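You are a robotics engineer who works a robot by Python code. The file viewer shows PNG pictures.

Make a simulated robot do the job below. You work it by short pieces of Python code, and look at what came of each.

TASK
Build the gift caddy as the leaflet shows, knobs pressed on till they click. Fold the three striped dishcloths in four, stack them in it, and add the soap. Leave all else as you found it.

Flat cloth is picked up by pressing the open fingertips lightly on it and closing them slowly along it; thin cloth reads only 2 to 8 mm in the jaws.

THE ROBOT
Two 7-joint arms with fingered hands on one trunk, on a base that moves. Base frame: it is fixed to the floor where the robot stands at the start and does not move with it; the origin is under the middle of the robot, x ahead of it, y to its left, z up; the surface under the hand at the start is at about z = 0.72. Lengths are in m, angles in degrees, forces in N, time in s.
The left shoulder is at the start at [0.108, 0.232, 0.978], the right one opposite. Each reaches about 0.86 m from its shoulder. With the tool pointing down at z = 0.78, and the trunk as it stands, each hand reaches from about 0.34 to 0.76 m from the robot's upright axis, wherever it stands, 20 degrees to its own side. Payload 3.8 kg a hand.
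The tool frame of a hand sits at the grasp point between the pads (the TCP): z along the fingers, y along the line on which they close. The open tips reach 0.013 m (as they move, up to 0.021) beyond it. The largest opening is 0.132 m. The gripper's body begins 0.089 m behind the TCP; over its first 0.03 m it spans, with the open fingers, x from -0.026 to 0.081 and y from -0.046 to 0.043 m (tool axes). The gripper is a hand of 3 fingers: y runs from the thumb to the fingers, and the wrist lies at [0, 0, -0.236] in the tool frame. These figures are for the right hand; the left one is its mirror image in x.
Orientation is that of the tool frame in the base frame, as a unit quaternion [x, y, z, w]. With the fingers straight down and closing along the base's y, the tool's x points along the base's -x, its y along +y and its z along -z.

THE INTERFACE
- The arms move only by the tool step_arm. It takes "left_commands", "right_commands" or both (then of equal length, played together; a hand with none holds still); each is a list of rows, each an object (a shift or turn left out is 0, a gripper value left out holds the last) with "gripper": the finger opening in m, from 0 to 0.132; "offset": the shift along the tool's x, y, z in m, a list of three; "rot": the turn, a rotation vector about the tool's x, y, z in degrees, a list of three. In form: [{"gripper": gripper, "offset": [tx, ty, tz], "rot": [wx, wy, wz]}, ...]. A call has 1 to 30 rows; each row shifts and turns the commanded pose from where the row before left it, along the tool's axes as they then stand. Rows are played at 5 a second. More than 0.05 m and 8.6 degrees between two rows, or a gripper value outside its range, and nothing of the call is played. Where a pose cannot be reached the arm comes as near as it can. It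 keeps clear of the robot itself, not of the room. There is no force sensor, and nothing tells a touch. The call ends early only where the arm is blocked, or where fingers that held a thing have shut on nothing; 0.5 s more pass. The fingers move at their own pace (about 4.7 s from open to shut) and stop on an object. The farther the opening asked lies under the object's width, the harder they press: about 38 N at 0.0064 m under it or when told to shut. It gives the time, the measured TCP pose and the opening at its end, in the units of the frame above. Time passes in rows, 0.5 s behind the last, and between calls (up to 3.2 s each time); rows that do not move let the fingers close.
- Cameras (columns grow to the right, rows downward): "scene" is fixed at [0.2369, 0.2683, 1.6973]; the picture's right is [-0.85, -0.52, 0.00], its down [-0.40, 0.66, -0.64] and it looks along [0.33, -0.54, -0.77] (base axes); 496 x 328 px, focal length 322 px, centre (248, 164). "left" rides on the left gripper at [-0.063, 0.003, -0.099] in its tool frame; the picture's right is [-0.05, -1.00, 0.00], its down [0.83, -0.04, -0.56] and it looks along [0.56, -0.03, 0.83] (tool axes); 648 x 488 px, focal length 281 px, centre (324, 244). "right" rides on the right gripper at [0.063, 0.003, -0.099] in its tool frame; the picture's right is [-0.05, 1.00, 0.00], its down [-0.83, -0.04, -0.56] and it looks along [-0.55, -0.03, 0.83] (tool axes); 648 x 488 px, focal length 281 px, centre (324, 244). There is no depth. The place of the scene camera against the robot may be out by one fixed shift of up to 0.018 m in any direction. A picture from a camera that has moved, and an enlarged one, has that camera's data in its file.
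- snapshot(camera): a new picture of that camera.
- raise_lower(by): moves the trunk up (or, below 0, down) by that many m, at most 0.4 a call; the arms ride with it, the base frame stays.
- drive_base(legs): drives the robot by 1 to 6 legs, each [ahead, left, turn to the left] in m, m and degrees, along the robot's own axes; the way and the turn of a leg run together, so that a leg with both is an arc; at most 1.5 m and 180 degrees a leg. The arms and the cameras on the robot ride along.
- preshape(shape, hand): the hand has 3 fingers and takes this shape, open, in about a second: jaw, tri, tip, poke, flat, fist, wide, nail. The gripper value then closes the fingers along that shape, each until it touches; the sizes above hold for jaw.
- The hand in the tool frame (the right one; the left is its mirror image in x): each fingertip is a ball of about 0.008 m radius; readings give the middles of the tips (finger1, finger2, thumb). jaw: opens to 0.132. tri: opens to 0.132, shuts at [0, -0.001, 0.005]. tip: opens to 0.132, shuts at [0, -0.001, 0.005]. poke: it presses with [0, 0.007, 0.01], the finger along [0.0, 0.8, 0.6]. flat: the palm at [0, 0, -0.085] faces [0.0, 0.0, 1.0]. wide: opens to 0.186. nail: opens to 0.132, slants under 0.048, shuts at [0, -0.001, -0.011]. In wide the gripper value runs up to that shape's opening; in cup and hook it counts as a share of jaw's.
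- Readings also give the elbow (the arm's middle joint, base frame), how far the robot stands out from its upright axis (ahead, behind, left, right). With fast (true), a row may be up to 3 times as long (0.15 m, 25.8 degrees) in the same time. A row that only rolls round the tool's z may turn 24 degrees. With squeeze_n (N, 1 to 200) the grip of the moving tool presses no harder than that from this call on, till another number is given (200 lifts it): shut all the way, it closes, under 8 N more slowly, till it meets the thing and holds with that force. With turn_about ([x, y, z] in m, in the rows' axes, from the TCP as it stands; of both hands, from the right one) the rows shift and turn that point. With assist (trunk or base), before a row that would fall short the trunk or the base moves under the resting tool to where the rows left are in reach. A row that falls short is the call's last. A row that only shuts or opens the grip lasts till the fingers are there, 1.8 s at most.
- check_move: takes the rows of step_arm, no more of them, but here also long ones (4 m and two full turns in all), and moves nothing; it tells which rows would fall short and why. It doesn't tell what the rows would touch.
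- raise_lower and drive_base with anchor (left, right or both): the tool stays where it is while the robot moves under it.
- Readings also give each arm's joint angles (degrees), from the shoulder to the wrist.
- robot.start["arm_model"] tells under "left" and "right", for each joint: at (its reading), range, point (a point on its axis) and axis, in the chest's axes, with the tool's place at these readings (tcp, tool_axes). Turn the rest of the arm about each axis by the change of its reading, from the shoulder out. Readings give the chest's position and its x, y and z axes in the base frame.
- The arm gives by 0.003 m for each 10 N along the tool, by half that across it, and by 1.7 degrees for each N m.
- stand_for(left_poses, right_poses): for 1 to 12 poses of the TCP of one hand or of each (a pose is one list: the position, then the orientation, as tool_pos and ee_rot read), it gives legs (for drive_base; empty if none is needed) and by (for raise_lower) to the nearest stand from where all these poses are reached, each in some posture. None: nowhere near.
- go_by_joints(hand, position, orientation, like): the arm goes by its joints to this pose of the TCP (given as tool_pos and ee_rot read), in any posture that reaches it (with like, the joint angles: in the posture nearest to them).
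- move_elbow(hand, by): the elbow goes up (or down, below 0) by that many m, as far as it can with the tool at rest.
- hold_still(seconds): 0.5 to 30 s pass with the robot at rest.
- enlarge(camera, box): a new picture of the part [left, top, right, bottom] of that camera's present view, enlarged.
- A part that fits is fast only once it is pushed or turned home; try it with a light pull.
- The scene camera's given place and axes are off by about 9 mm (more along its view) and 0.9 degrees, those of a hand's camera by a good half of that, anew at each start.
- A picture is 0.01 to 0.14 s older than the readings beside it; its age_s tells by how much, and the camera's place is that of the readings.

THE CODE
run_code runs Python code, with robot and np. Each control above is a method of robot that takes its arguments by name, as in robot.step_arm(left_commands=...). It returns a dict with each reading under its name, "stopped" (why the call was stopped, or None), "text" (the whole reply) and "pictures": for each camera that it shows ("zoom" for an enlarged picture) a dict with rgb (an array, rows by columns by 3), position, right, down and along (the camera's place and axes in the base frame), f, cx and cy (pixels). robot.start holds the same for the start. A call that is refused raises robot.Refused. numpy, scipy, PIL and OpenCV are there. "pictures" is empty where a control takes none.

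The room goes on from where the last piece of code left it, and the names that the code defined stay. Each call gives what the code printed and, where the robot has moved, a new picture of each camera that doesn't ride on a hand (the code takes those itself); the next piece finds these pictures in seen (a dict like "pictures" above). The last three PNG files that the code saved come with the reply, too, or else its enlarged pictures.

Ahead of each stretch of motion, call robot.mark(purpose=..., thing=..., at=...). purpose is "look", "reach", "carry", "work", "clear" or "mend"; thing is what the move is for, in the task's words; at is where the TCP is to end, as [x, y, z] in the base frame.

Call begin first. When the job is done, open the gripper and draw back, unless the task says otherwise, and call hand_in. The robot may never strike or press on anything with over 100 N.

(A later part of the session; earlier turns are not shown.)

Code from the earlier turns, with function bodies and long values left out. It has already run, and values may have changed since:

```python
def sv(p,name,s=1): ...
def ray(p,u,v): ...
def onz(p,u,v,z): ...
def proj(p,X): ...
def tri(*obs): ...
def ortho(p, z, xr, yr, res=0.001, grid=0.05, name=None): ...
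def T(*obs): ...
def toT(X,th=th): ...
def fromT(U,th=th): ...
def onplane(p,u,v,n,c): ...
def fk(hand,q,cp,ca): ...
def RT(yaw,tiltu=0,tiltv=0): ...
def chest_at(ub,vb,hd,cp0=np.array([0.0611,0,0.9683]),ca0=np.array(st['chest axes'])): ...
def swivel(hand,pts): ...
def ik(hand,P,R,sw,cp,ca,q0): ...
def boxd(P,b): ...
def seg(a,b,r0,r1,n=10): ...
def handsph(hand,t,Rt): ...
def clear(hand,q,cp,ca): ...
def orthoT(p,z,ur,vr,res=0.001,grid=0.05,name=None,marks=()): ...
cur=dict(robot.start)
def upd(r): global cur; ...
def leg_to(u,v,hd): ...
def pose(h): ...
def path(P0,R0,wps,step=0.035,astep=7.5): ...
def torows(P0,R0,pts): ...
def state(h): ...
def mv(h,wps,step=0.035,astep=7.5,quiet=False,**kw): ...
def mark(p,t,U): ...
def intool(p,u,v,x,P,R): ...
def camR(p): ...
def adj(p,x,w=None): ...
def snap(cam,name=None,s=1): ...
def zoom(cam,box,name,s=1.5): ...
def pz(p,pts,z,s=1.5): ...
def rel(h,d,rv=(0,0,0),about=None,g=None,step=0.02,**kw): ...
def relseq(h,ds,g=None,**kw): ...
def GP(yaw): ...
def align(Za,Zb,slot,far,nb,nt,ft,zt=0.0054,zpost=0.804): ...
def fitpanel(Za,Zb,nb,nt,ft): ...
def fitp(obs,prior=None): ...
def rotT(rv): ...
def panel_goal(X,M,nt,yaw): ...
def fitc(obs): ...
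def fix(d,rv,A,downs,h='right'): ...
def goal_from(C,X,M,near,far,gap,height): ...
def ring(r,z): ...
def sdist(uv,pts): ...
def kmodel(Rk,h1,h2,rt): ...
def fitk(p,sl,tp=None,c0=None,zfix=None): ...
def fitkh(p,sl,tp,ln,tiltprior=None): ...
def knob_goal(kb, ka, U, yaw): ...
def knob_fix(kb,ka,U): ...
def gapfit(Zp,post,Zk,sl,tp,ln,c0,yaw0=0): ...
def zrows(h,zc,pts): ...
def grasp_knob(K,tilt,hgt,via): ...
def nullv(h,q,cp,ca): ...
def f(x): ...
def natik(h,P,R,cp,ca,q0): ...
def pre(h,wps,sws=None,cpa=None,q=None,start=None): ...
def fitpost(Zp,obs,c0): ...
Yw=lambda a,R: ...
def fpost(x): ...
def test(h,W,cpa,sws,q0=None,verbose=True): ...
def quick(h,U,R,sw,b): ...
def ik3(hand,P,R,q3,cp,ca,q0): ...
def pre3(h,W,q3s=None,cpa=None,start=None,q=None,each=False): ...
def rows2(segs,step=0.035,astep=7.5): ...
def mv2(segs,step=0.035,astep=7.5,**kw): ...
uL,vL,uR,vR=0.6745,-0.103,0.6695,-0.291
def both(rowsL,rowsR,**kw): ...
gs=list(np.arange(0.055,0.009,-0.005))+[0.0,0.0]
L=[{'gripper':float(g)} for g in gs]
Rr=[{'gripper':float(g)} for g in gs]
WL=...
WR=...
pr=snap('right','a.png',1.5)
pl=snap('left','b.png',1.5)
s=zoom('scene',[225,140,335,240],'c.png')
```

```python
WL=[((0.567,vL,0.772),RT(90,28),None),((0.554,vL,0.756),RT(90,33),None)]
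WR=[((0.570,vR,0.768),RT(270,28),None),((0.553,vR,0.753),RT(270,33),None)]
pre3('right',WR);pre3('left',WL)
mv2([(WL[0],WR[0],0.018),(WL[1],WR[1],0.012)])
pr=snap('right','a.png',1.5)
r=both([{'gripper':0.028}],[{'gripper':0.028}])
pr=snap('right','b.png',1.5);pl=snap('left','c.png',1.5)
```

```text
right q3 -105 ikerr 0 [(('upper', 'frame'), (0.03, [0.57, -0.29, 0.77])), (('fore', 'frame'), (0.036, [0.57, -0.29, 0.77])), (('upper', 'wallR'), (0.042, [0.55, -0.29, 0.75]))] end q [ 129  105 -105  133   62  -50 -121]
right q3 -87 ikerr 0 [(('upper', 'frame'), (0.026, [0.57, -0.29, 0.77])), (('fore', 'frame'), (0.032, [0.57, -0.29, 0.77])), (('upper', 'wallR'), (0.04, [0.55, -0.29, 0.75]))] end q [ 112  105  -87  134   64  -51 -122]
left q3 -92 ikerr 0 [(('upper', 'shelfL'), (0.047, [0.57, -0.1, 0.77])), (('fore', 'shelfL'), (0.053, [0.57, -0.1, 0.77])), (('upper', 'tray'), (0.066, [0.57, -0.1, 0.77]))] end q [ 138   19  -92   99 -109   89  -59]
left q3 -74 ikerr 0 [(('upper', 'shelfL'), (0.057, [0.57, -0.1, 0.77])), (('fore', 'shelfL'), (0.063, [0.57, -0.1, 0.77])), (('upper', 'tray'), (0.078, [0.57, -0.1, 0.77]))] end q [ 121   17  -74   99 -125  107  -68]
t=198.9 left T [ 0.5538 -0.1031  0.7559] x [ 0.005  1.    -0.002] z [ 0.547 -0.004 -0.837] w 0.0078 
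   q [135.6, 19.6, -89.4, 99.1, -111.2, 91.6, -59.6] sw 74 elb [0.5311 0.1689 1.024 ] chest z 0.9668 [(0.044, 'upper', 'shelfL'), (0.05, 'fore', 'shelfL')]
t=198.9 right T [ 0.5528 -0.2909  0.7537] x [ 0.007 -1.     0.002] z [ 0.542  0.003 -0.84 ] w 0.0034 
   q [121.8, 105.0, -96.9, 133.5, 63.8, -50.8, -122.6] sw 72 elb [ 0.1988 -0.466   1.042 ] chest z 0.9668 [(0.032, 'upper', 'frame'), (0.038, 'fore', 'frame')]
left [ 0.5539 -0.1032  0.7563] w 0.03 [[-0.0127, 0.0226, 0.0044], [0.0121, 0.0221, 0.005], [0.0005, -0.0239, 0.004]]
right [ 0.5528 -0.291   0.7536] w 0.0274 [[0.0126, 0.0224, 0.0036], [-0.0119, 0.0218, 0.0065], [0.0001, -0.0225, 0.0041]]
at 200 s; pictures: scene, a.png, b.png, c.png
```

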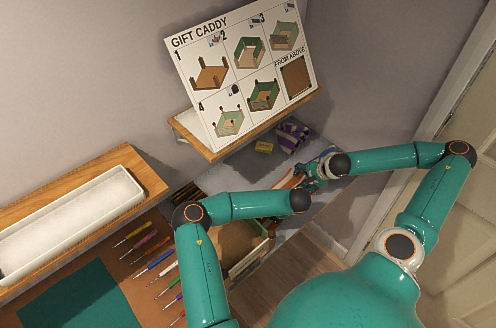

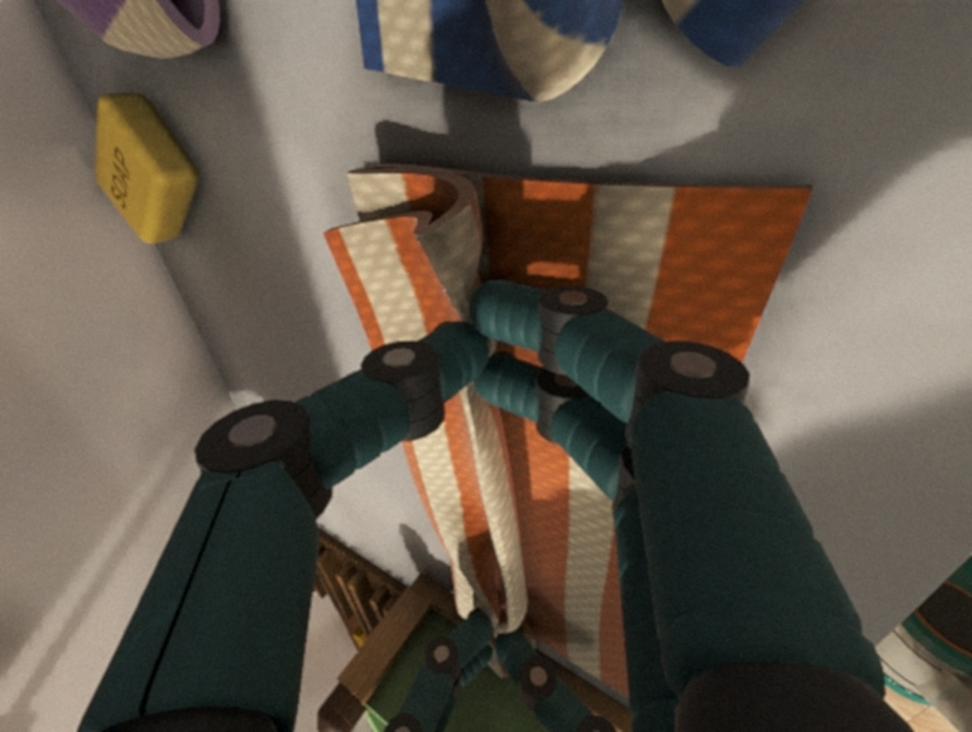

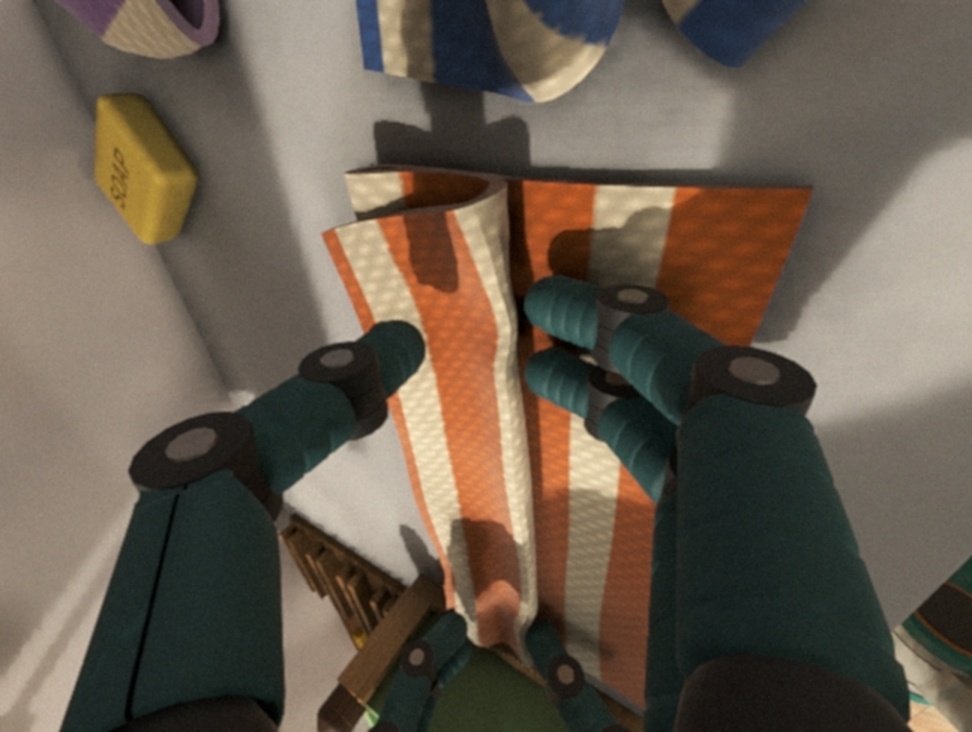

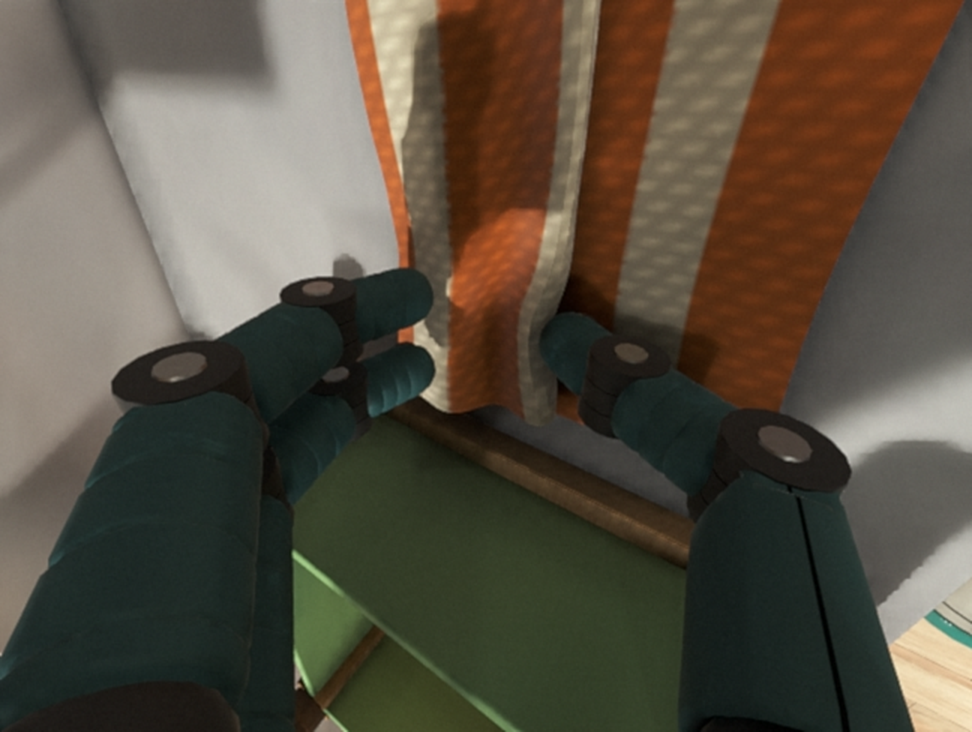

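```python
print('hem edge R',pz(pr,[(323,232),(395,400),(440,570)],0.733).round(4),'crease',pz(pr,[(347,172)],0.728),'loop',pz(pr,[(508,190),(520,400)],0.735))
print('hem edge L',pz(pl,[(347,0),(398,230),(400,340)],0.735).round(4))
mark('mend','orange striped dishcloth',(0.585,vR,0.742))
WL=[((0.566,vL,0.768),RT(90,20),0.026),((0.584,vL,0.757),RT(90,0),0.026)]
WR=[((0.566,vR,0.766),RT(270,20),0.026),((0.584,vR,0.756),RT(270,0),0.026)]
pre3('right',WR);pre3('left',WL)
mv2([(WL[0],WR[0],0.018),(WL[1],WR[1],0.012)])
pr=snap('right','a.png',1.5);pl=snap('left','b.png',1.5);s=zoom('scene',[225,140,335,240],'c.png')
```

```text
hem edge R [[ 0.6356 -0.3111]
 [ 0.6146 -0.2364]
 [ 0.6061 -0.1045]] crease [[ 0.62053 -0.33241]] loop [[ 0.55132 -0.33222]
 [ 0.54786 -0.2633 ]]
hem edge L [[ 0.6175 -0.1816]
 [ 0.6041 -0.122 ]
 [ 0.6068 -0.0781]]
right q3 -107 ikerr 0 [(('wrist', 'shelfR'), (0.023, [0.58, -0.29, 0.76])), (('fore', 'shelfR'), (0.029, [0.58, -0.29, 0.76])), (('upper', 'frame'), (0.035, [0.57, -0.29, 0.77]))] end q [ 137   81 -107   99  106  -74 -149]
right q3 -89 ikerr 0 [(('wrist', 'shelfR'), (0.023, [0.58, -0.29, 0.76])), (('upper', 'frame'), (0.029, [0.57, -0.29, 0.77])), (('fore', 'shelfR'), (0.029, [0.58, -0.29, 0.76]))] end q [ 123   82  -89   99  101  -81 -147]
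left q3 -99 ikerr 0 [(('wrist', 'shelfR'), (0.022, [0.58, -0.1, 0.76])), (('fore', 'shelfR'), (0.025, [0.58, -0.1, 0.76])), (('wrist', 'leaflet'), (0.035, [0.58, -0.1, 0.76]))] end q [142  23 -99  73 -67  75 -95]
left q3 -81 ikerr 0 [(('wrist', 'shelfR'), (0.022, [0.58, -0.1, 0.76])), (('fore', 'shelfR'), (0.028, [0.58, -0.1, 0.76])), (('upper', 'shelfL'), (0.035, [0.57, -0.1, 0.76]))] end q [131  23 -81  73 -83  87 -92]
t=201.3 left T [ 0.5833 -0.1033  0.7564] x [0.001 1.    0.004] z [-0.005  0.004 -1.   ] w 0.0255 
   q [128.2, 22.8, -77.6, 72.7, -85.8, 89.9, -92.1] sw 87 elb [0.5449 0.1926 0.9921] chest z 0.967 [(0.023, 'wrist', 'shelfR'), (0.028, 'fore', 'shelfR')]
t=201.3 right T [ 0.5846 -0.2911  0.7563] x [-0.001 -1.     0.   ] z [-0.003 -0.    -1.   ] w 0.026 
   q [129.5, 81.9, -97.1, 98.9, 102.9, -78.3, -147.8] sw 73 elb [ 0.3227 -0.4217  1.0472] chest z 0.967 [(0.022, 'wrist', 'shelfR'), (0.028, 'fore', 'shelfR')]
at 201 s; pictures: scene, a.png, b.png, c.png
```

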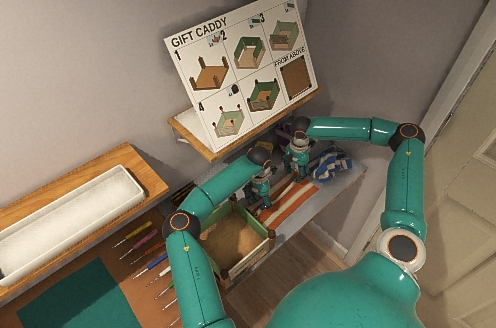

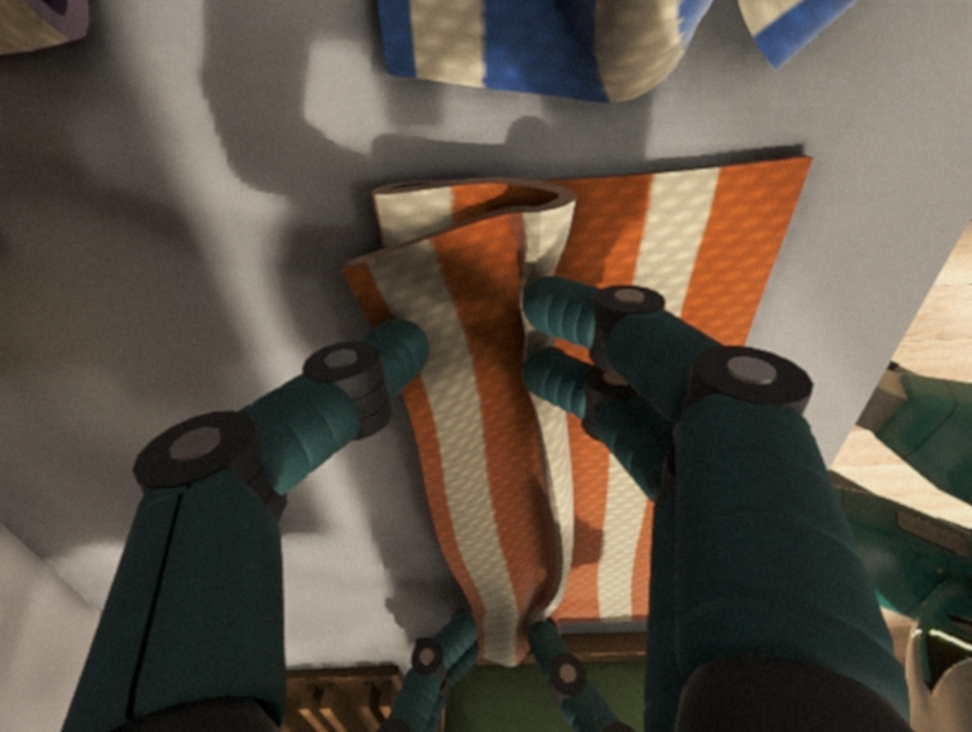

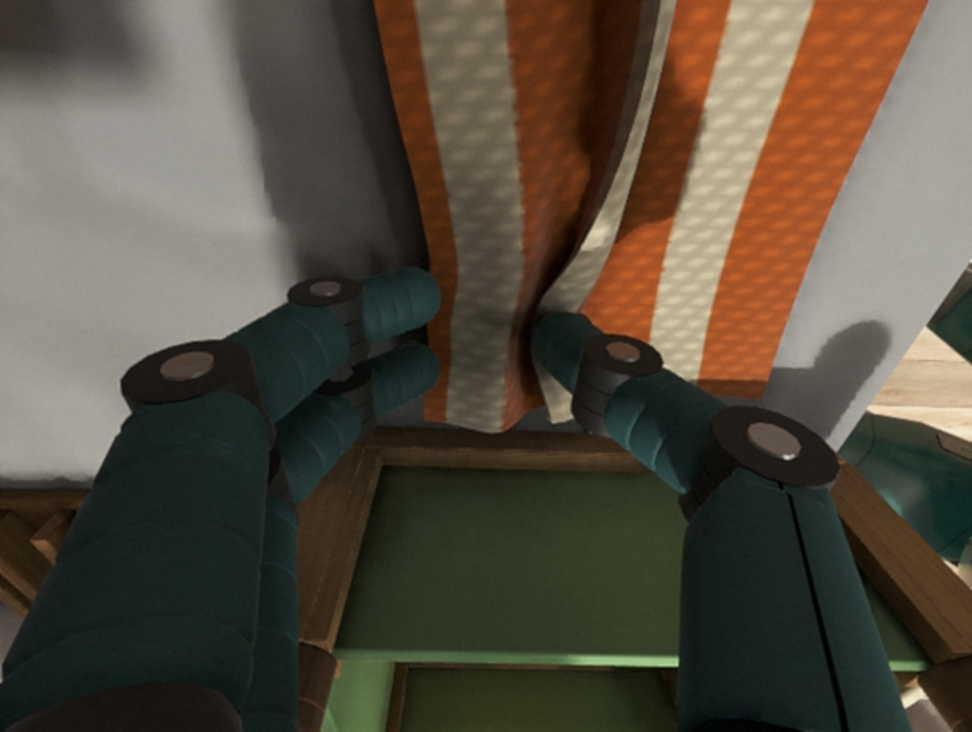

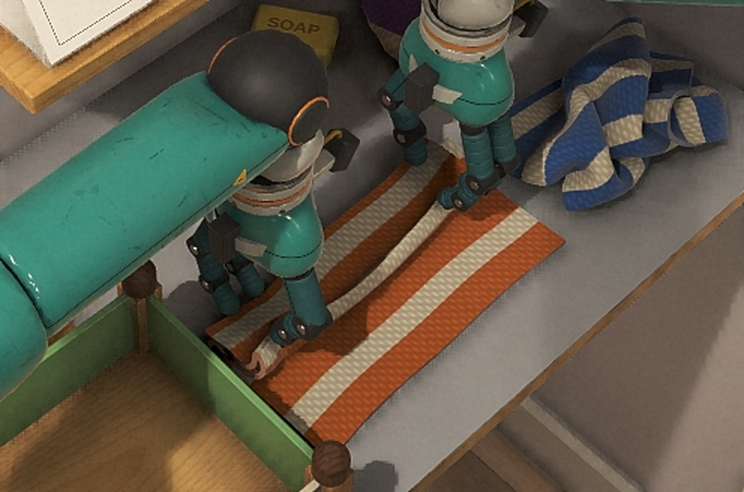

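```python
print('hem edge R',pz(pr,[(343,268),(405,400),(440,530)],0.735).round(4),'crease',pz(pr,[(373,192)],0.728))
print('hem edge L',pz(pl,[(375,0),(425,250),(424,420)],0.737).round(4))
WL=[((0.580,vL,0.772),RT(90,3),0.026),((0.590,vL,0.768),RT(90,2),0.026)]
WR=[((0.583,vR,0.771),RT(270,3),0.026),((0.596,vR,0.766),RT(270,2),0.026)]
pre3('right',WR);pre3('left',WL)
```

```text
hem edge R [[ 0.6238 -0.3114]
 [ 0.6131 -0.2596]
 [ 0.609  -0.181 ]] crease [[ 0.61204 -0.33134]]
hem edge L [[ 0.6108 -0.1779]
 [ 0.6017 -0.1241]
 [ 0.6039 -0.06  ]]
right q3 -107 ikerr 0 [(('wrist', 'shelfR'), (0.013, [0.6, -0.29, 0.77])), (('fore', 'shelfR'), (0.019, [0.6, -0.29, 0.77])), (('wrist', 'leaflet'), (0.026, [0.6, -0.29, 0.77]))] end q [ 138   81 -107   98  105  -74 -149]
right q3 -89 ikerr 0 [(('wrist', 'shelfR'), (0.013, [0.6, -0.29, 0.77])), (('fore', 'shelfR'), (0.019, [0.6, -0.29, 0.77])), (('wrist', 'leaflet'), (0.026, [0.6, -0.29, 0.77]))] end q [ 125   82  -89   98  100  -81 -147]
left q3 -88 ikerr 0 [(('wrist', 'shelfR'), (0.016, [0.59, -0.1, 0.77])), (('fore', 'shelfR'), (0.022, [0.59, -0.1, 0.77])), (('wrist', 'leaflet'), (0.029, [0.59, -0.1, 0.77]))] end q [136  24 -88  73 -78  83 -92]
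left q3 -70 ikerr 0 [(('wrist', 'shelfR'), (0.016, [0.59, -0.1, 0.77])), (('fore', 'shelfR'), (0.022, [0.59, -0.1, 0.77])), (('wrist', 'leaflet'), (0.029, [0.59, -0.1, 0.77]))] end q [125  22 -70  73 -94  96 -92]
at 201 s; pictures: none, as the robot has not moved
```

```python
WL=[((0.579,vL,0.770),RT(90,2),0.026),((0.583,vL,0.770),RT(90,0),0.026)]
WR=[((0.583,vR,0.769),RT(270,2),0.026),((0.595,vR,0.767),RT(270,0),0.026)]
mv2([(WL[0],WR[0],0.018),(WL[1],WR[1],0.015)])
pr=snap('right','a.png',1.5);pl=snap('left','b.png',1.5);s=zoom('scene',[235,150,315,230],'c.png')
```

```text
t=202.2 left T [ 0.5841 -0.1026  0.7706] x [0.001 1.    0.   ] z [ 0.003  0.    -1.   ] w 0.0255 
   q [129.4, 23.3, -76.9, 73.0, -85.2, 90.8, -91.8] sw 87 elb [0.5446 0.1937 1.    ] chest z 0.9669 [(0.013, 'wrist', 'shelfR'), (0.019, 'fore', 'shelfR')]
t=202.2 right T [ 0.5941 -0.2916  0.7666] x [-0.001 -1.    -0.001] z [ 0.006  0.001 -1.   ] w 0.0258 
   q [129.8, 81.0, -96.0, 96.7, 103.3, -79.6, -148.8] sw 74 elb [ 0.3268 -0.4194  1.0489] chest z 0.9669 [(0.01, 'wrist', 'shelfR'), (0.015, 'fore', 'shelfR')]
at 202 s; pictures: scene, a.png, b.png, c.png
```

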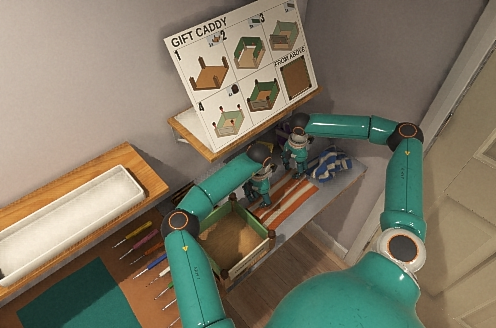

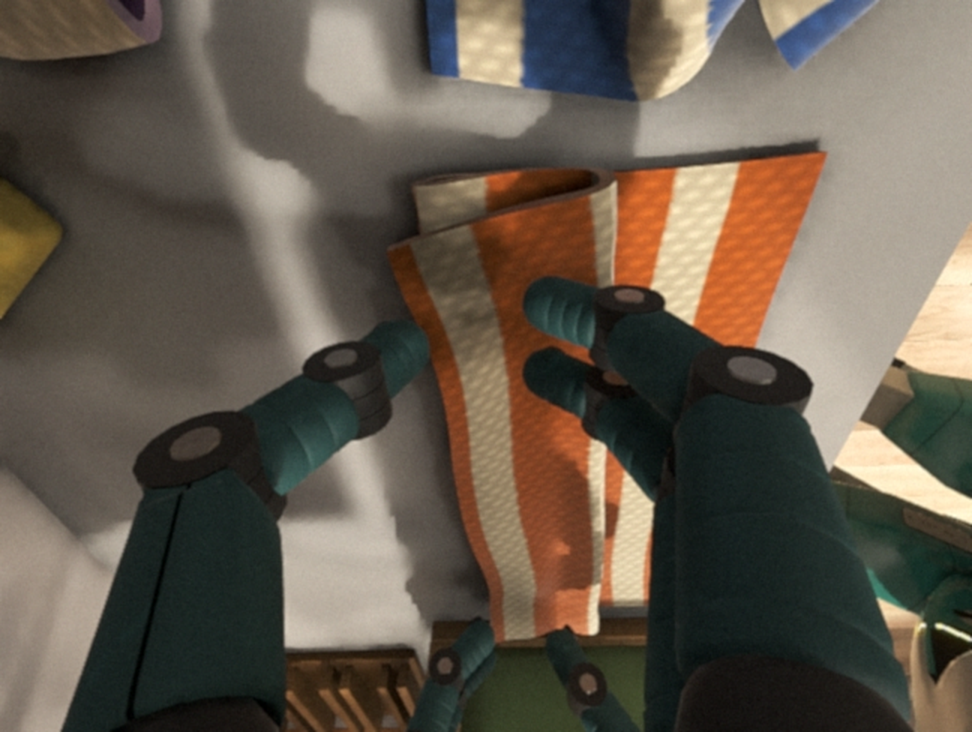

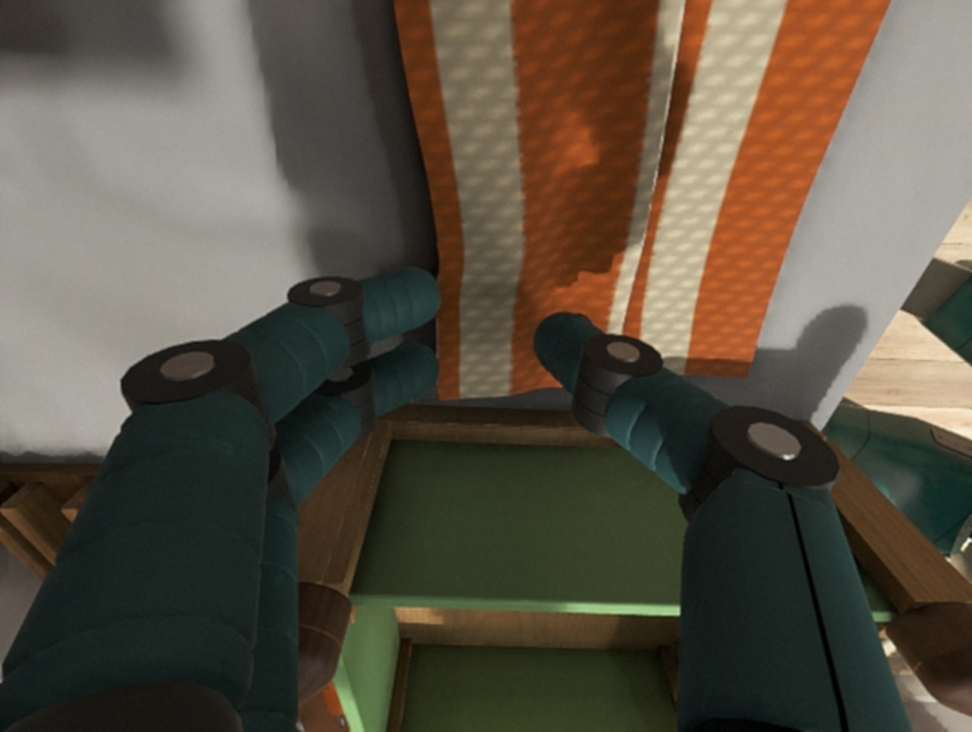

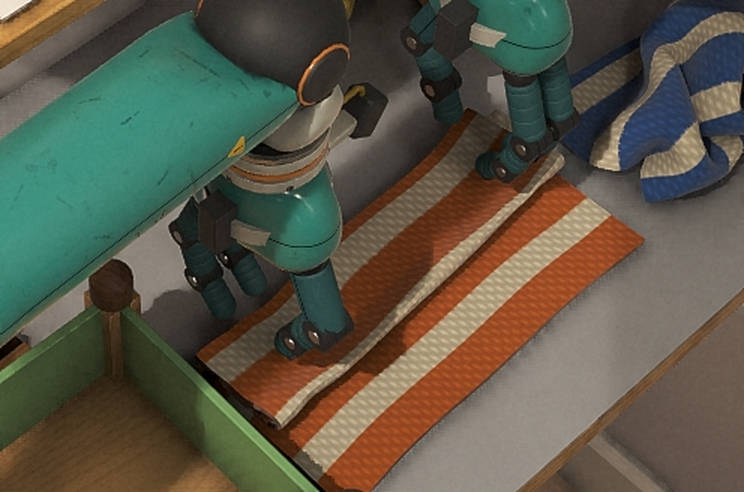

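```python
print('hem edge R',pz(pr,[(387,248),(400,290),(415,320),(440,390),(455,470)],0.733).round(4),'crease',pz(pr,[(412,186)],0.728))
print('hem edge L',pz(pl,[(425,170),(438,260),(438,340),(438,400)],0.735).round(4))
Za=zoom('left',[568,380,648,460],'a.png');print(Za['rgb'].shape)
```

```text
hem edge R [[ 0.6223 -0.3132]
 [ 0.6205 -0.2984]
 [ 0.617  -0.2865]
 [ 0.6115 -0.2545]
 [ 0.6098 -0.208 ]] crease [[ 0.61207 -0.33085]]
hem edge L [[ 0.6041 -0.1422]
 [ 0.6006 -0.1152]
 [ 0.6009 -0.0848]
 [ 0.6012 -0.0566]]
(488, 648, 3)
at 202 s; pictures: a.png
```

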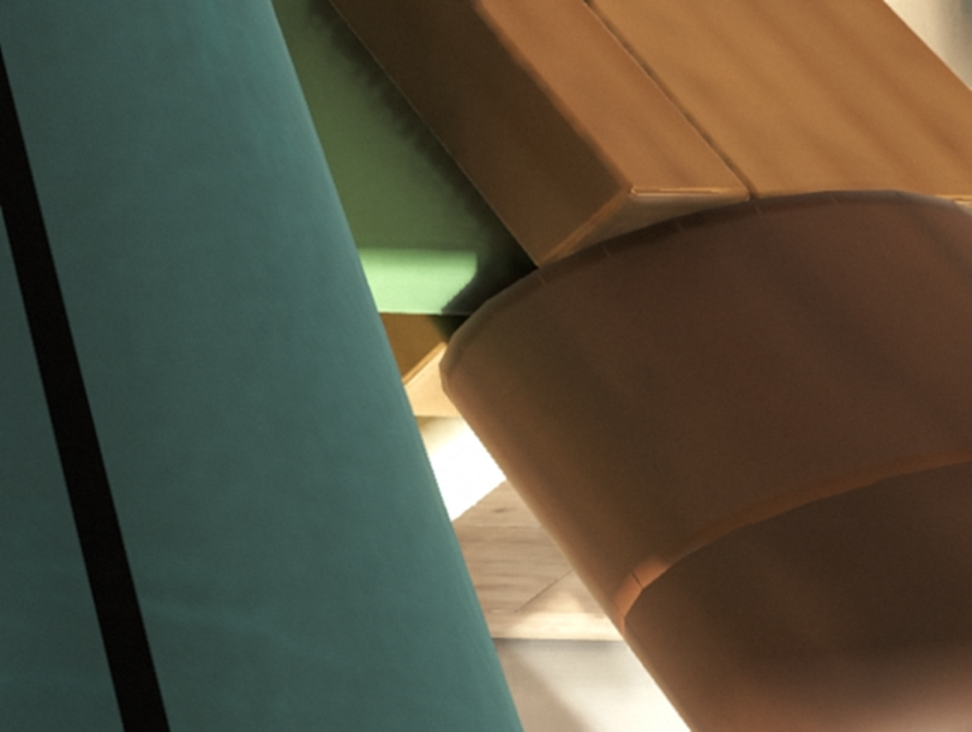

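```python
uL,vL,uR,vR=0.601-0.019,-0.100,0.617-0.020,-0.286
mark('mend','orange striped dishcloth',(uR,vR,0.74))
WL=[((uL,vL,0.752),RT(90,-3),0.026),((uL,vL,0.7415),RT(90,-4),0.026)]
WR=[((uR,vR,0.750),RT(270,-3),0.026),((uR,vR,0.739),RT(270,-5),0.026)]
pre3('right',WR);pre3('left',WL)
mv2([(WL[0],WR[0],0.012),(WL[1],WR[1],0.005)])
Zr=zoom('right',[220,130,440,295],'a.png');Zl=zoom('left',[220,130,440,295],'b.png');print(cur['left_fingertips'],cur['right_fingertips'])
```

```text
right q3 -106 ikerr 0 [(('wrist', 'shelfR'), (0.018, [0.6, -0.29, 0.75])), (('fore', 'shelfR'), (0.023, [0.6, -0.29, 0.75])), (('wrist', 'leaflet'), (0.03, [0.6, -0.29, 0.75]))] end q [ 133   75 -106   91  109  -77 -152]
right q3 -88 ikerr 0 [(('wrist', 'shelfR'), (0.018, [0.6, -0.29, 0.75])), (('fore', 'shelfR'), (0.023, [0.6, -0.29, 0.75])), (('wrist', 'leaflet'), (0.03, [0.6, -0.29, 0.75]))] end q [ 121   76  -88   91  102  -85 -150]
left q3 -87 ikerr 0 [(('wrist', 'shelfR'), (0.021, [0.58, -0.1, 0.75])), (('fore', 'shelfR'), (0.026, [0.58, -0.1, 0.75])), (('wrist', 'leaflet'), (0.034, [0.58, -0.1, 0.75]))] end q [132  23 -87  71 -76  83 -96]
left q3 -69 ikerr 0 [(('wrist', 'shelfR'), (0.021, [0.58, -0.1, 0.75])), (('fore', 'shelfR'), (0.027, [0.58, -0.1, 0.75])), (('wrist', 'leaflet'), (0.034, [0.58, -0.1, 0.75]))] end q [121  21 -69  70 -92  95 -94]
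t=203.6 left T [ 0.5814 -0.0998  0.7435] x [-0.002  1.    -0.001] z [-0.071 -0.002 -0.997] w 0.0258 
   q [126.1, 22.7, -77.0, 70.6, -84.1, 89.8, -94.4] sw 88 elb [0.5461 0.1951 0.98  ] chest z 0.9671 [(0.028, 'wrist', 'shelfR'), (0.033, 'fore', 'shelfR')]
t=203.6 right T [ 0.5973 -0.2856  0.7411] x [ 0.    -1.     0.002] z [-0.087 -0.002 -0.996] w 0.026 
   q [128.5, 75.7, -98.7, 90.7, 106.0, -80.7, -150.9] sw 71 elb [ 0.3517 -0.4039  1.04  ] chest z 0.9671 [(0.026, 'wrist', 'shelfR'), (0.03, 'fore', 'shelfR')]
[[-0.0122, 0.0209, 0.0049], [0.0126, 0.0213, 0.0047], [0.0004, -0.0213, 0.0042]] [[0.0121, 0.0203, 0.0051], [-0.0119, 0.0209, 0.0036], [0.0001, -0.0219, 0.0041]]
at 204 s; pictures: scene, a.png, b.png
```

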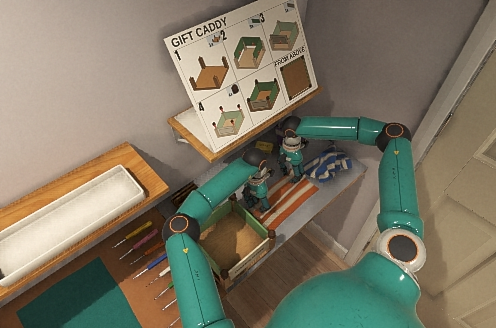

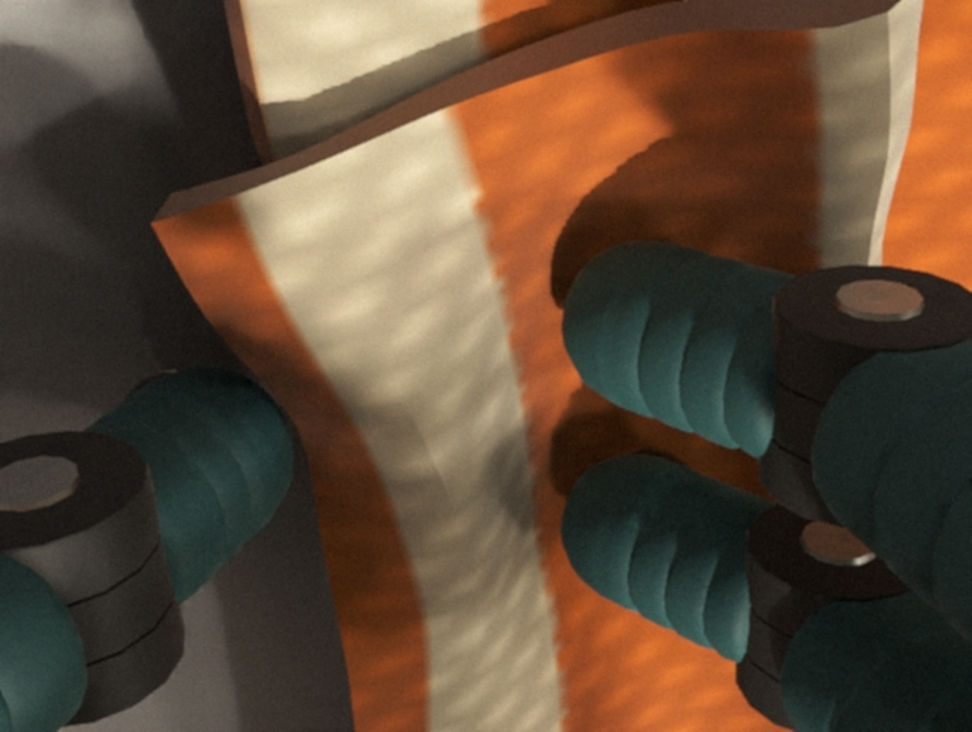

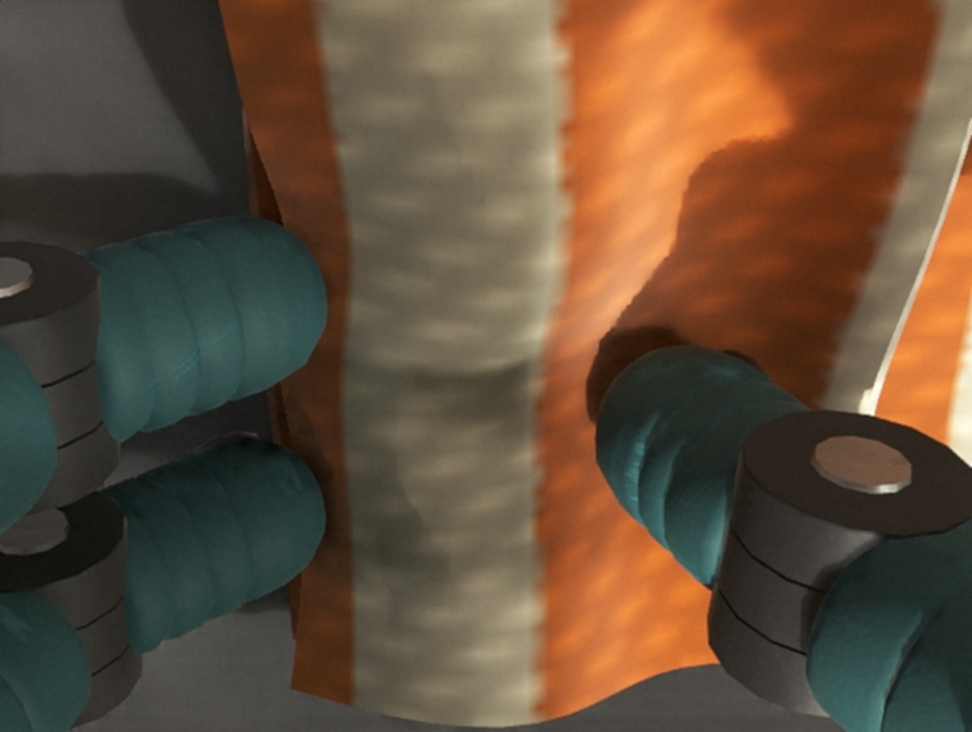

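```python
gs=[0.021,0.016,0.011,0.0,0.0]
L=[{'gripper':float(g)} for g in gs];Rr=[{'gripper':float(g)} for g in gs]
r=both(L,Rr,squeeze_n=20)
Zr=zoom('right',[220,130,440,295],'a.png');Zl=zoom('left',[220,130,440,295],'b.png')
```

```text
left [ 0.5813 -0.0998  0.7424] w 0.0132 [[-0.0124, 0.0122, 0.005], [0.0123, 0.0129, 0.0039], [0.0006, -0.0067, 0.0002]]
right [ 0.597  -0.2847  0.7411] w 0.0129 [[0.0115, 0.0109, 0.0022], [-0.0119, 0.01, 0.0032], [0.0004, -0.0099, 0.0014]]
at 205 s; pictures: scene, a.png, b.png
```

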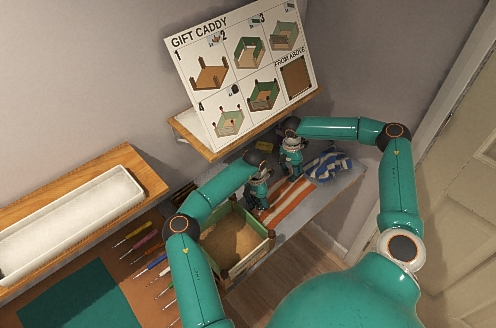

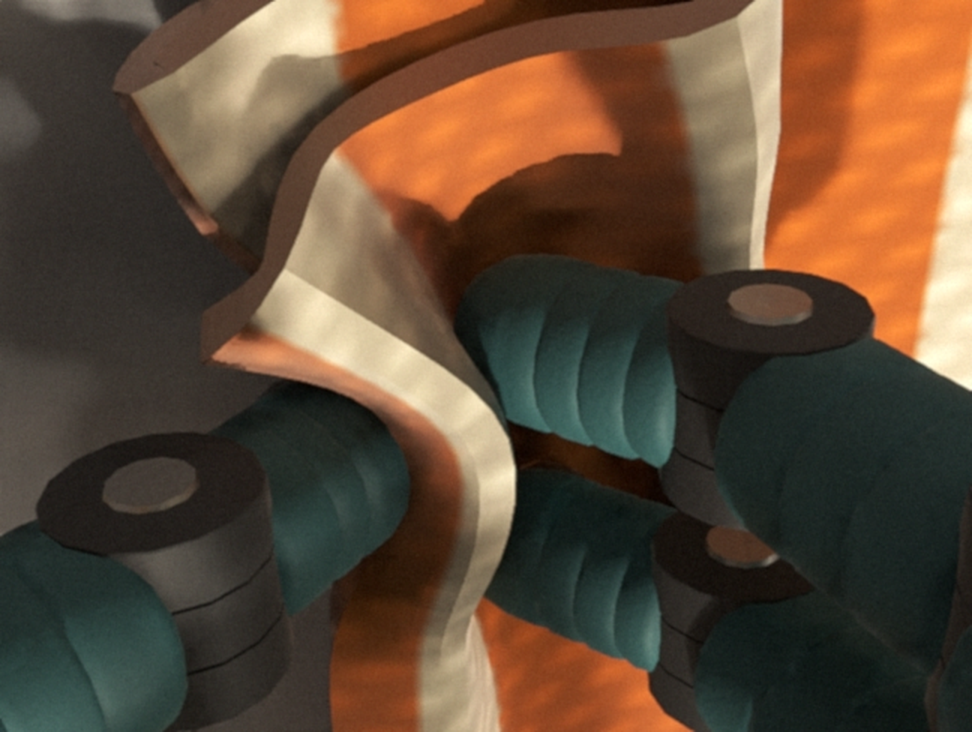

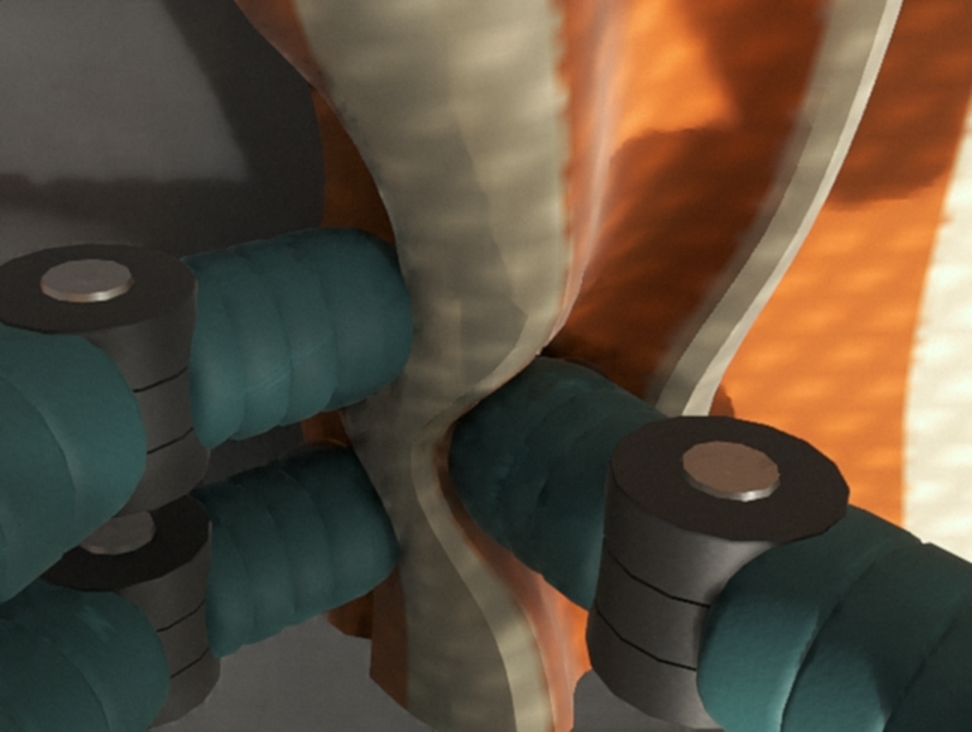

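```python
WL=[((uL-0.004,vL,0.758),RT(90,0),None)]
WR=[((uR-0.004,vR,0.756),RT(270,0),None)]
mv2([(WL[0],WR[0],0.008)]);print(cur['left_fingertips'],cur['right_fingertips'])
Zr=zoom('right',[200,90,480,300],'a.png');Zl=zoom('left',[200,110,480,320],'b.png');s=zoom('scene',[235,150,315,230],'c.png')
```

```text
t=206.2 left T [ 0.5788 -0.0998  0.7562] x [-0.002  1.     0.002] z [ 0.001  0.002 -1.   ] w 0.0115 
   q [128.1, 23.6, -77.6, 75.1, -86.2, 89.7, -90.3] sw 87 elb [0.5465 0.1974 0.9918] chest z 0.9669 [(0.027, 'wrist', 'shelfR'), (0.033, 'fore', 'shelfR')]
t=206.2 right T [ 0.5933 -0.2856  0.7534] x [ 0.002 -1.     0.   ] z [-0.003 -0.    -1.   ] w 0.0109 
   q [129.6, 80.0, -97.6, 97.1, 103.1, -77.9, -148.0] sw 72 elb [ 0.3314 -0.417   1.0469] chest z 0.9669 [(0.019, 'wrist', 'shelfR'), (0.025, 'fore', 'shelfR')]
[[-0.0124, 0.0122, 0.005], [0.0124, 0.0126, 0.0055], [-0.0007, -0.0077, 0.0011]] [[0.0119, 0.01, 0.0022], [-0.0119, 0.0094, 0.004], [0.0004, -0.0099, 0.0014]]
at 206 s; pictures: scene, a.png, b.png, c.png
```

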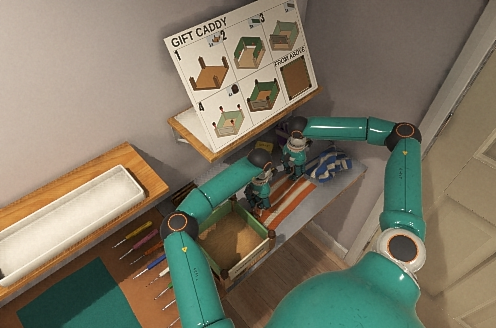

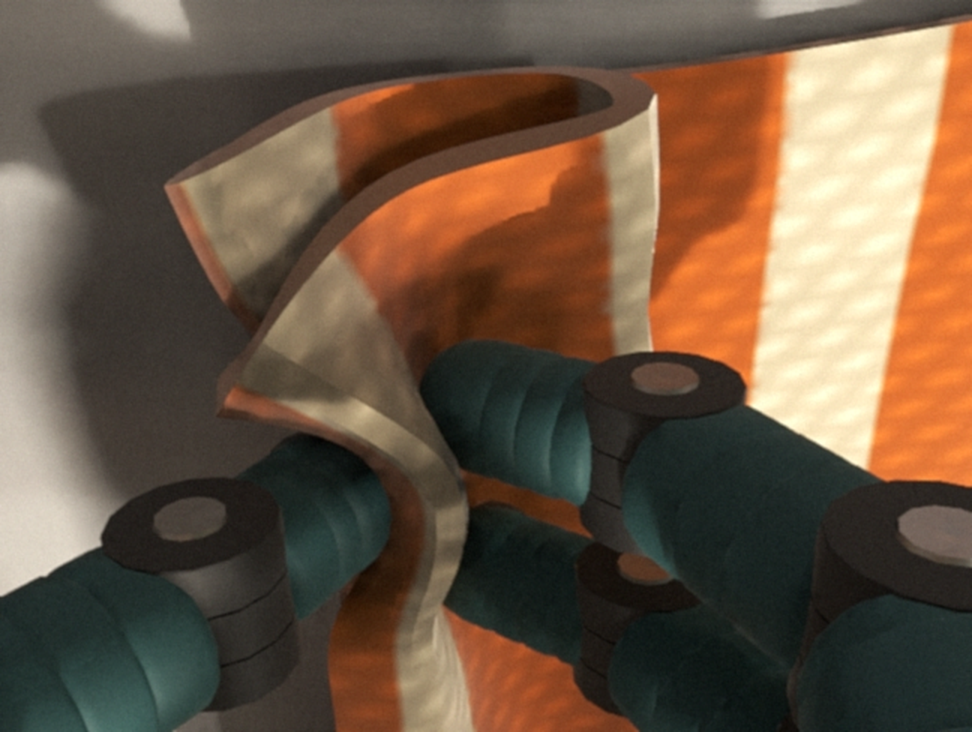

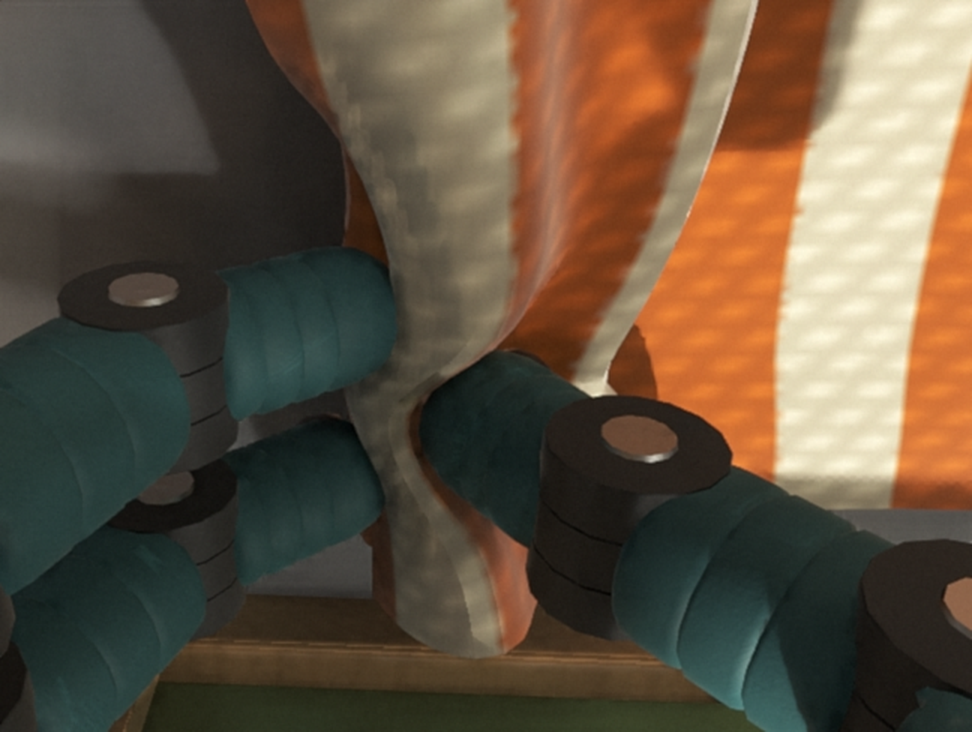

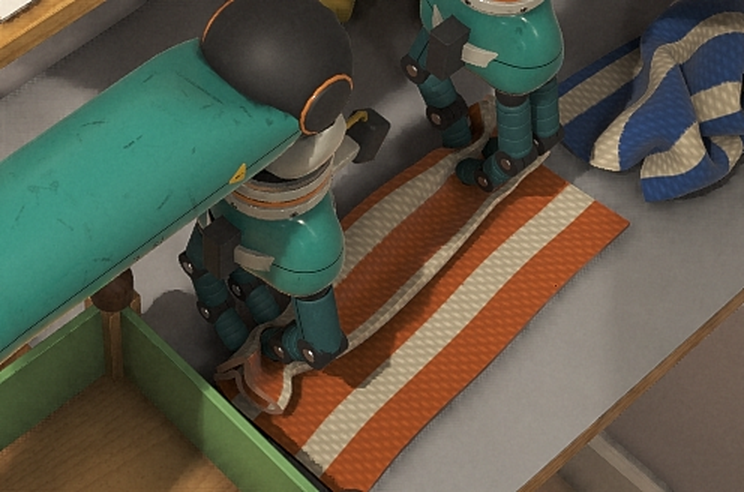

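```python
print('near edge S',pz(s,[(629,226),(560,290),(470,375),(370,490)],0.728).round(4))
mark('mend','orange striped dishcloth',(0.525,-0.29,0.737))
r=both([{'gripper':0.03,'offset':[0,0,0.004]},{'gripper':0.03}],[{'gripper':0.03,'offset':[0,0,0.004]},{'gripper':0.03}])
WL=[((0.575,-0.101,0.774),RT(90,3),0.032),((0.535,-0.104,0.772),RT(90,2),0.032)]
WR=[((0.586,-0.287,0.772),RT(270,3),0.032),((0.535,-0.292,0.770),RT(270,2),0.032)]
pre3('right',WR);pre3('left',WL)
mv2([(WL[0],WR[0],0.015),(WL[1],WR[1],0.025)])
pr=snap('right','a.png',1.5);pl=snap('left','b.png',1.5);s=zoom('scene',[235,150,315,230],'c.png')
```

```text
near edge S [[ 0.5024 -0.3311]
 [ 0.499  -0.2648]
 [ 0.4942 -0.1826]
 [ 0.4802 -0.0883]]
left [ 0.5785 -0.1002  0.7526] w 0.0305 [[-0.012, 0.0241, 0.0058], [0.0115, 0.0243, 0.0046], [-0.0002, -0.0251, 0.0044]]
right [ 0.593  -0.2869  0.7496] w 0.0319 [[0.0123, 0.0231, 0.005], [-0.0117, 0.0234, 0.0052], [-0.0005, -0.0246, 0.004]]
right q3 -108 ikerr 0 [(('wrist', 'shelfR'), (0.02, [0.59, -0.29, 0.77])), (('fore', 'shelfR'), (0.026, [0.59, -0.29, 0.77])), (('wrist', 'leaflet'), (0.033, [0.59, -0.29, 0.77]))] end q [ 140   91 -108  112  102  -75 -144]
right q3 -90 ikerr 0 [(('wrist', 'shelfR'), (0.02, [0.59, -0.29, 0.77])), (('fore', 'shelfR'), (0.026, [0.59, -0.29, 0.77])), (('wrist', 'leaflet'), (0.033, [0.59, -0.29, 0.77]))] end q [ 126   91  -90  112  100  -80 -143]
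left q3 -88 ikerr 0 [(('wrist', 'shelfR'), (0.029, [0.57, -0.1, 0.77])), (('fore', 'shelfR'), (0.034, [0.57, -0.1, 0.77])), (('upper', 'shelfL'), (0.035, [0.57, -0.1, 0.77]))] end q [138  25 -88  84 -77  81 -82]
left q3 -70 ikerr 0 [(('wrist', 'shelfR'), (0.029, [0.57, -0.1, 0.77])), (('fore', 'shelfR'), (0.035, [0.57, -0.1, 0.77])), (('wrist', 'leaflet'), (0.04, [0.57, -0.1, 0.77]))] end q [125  22 -70  84 -92  96 -81]
t=208.9 left T [ 0.535  -0.1038  0.7723] x [-0.002  1.    -0.   ] z [ 0.04   0.    -0.999] w 0.033 
   q [130.2, 23.6, -76.9, 84.3, -86.6, 90.5, -80.6] sw 86 elb [0.5443 0.1947 1.0051] chest z 0.967 [(0.037, 'upper', 'shelfL'), (0.043, 'fore', 'shelfL')]
t=208.9 right T [ 0.5355 -0.2923  0.7701] x [-0.001 -1.     0.003] z [ 0.038 -0.003 -0.999] w 0.0325 
   q [130.2, 91.4, -95.3, 112.5, 100.3, -78.3, -142.9] sw 75 elb [ 0.274  -0.4442  1.053 ] chest z 0.967 [(0.043, 'upper', 'frame'), (0.049, 'fore', 'frame')]
at 209 s; pictures: scene, a.png, b.png, c.png
```

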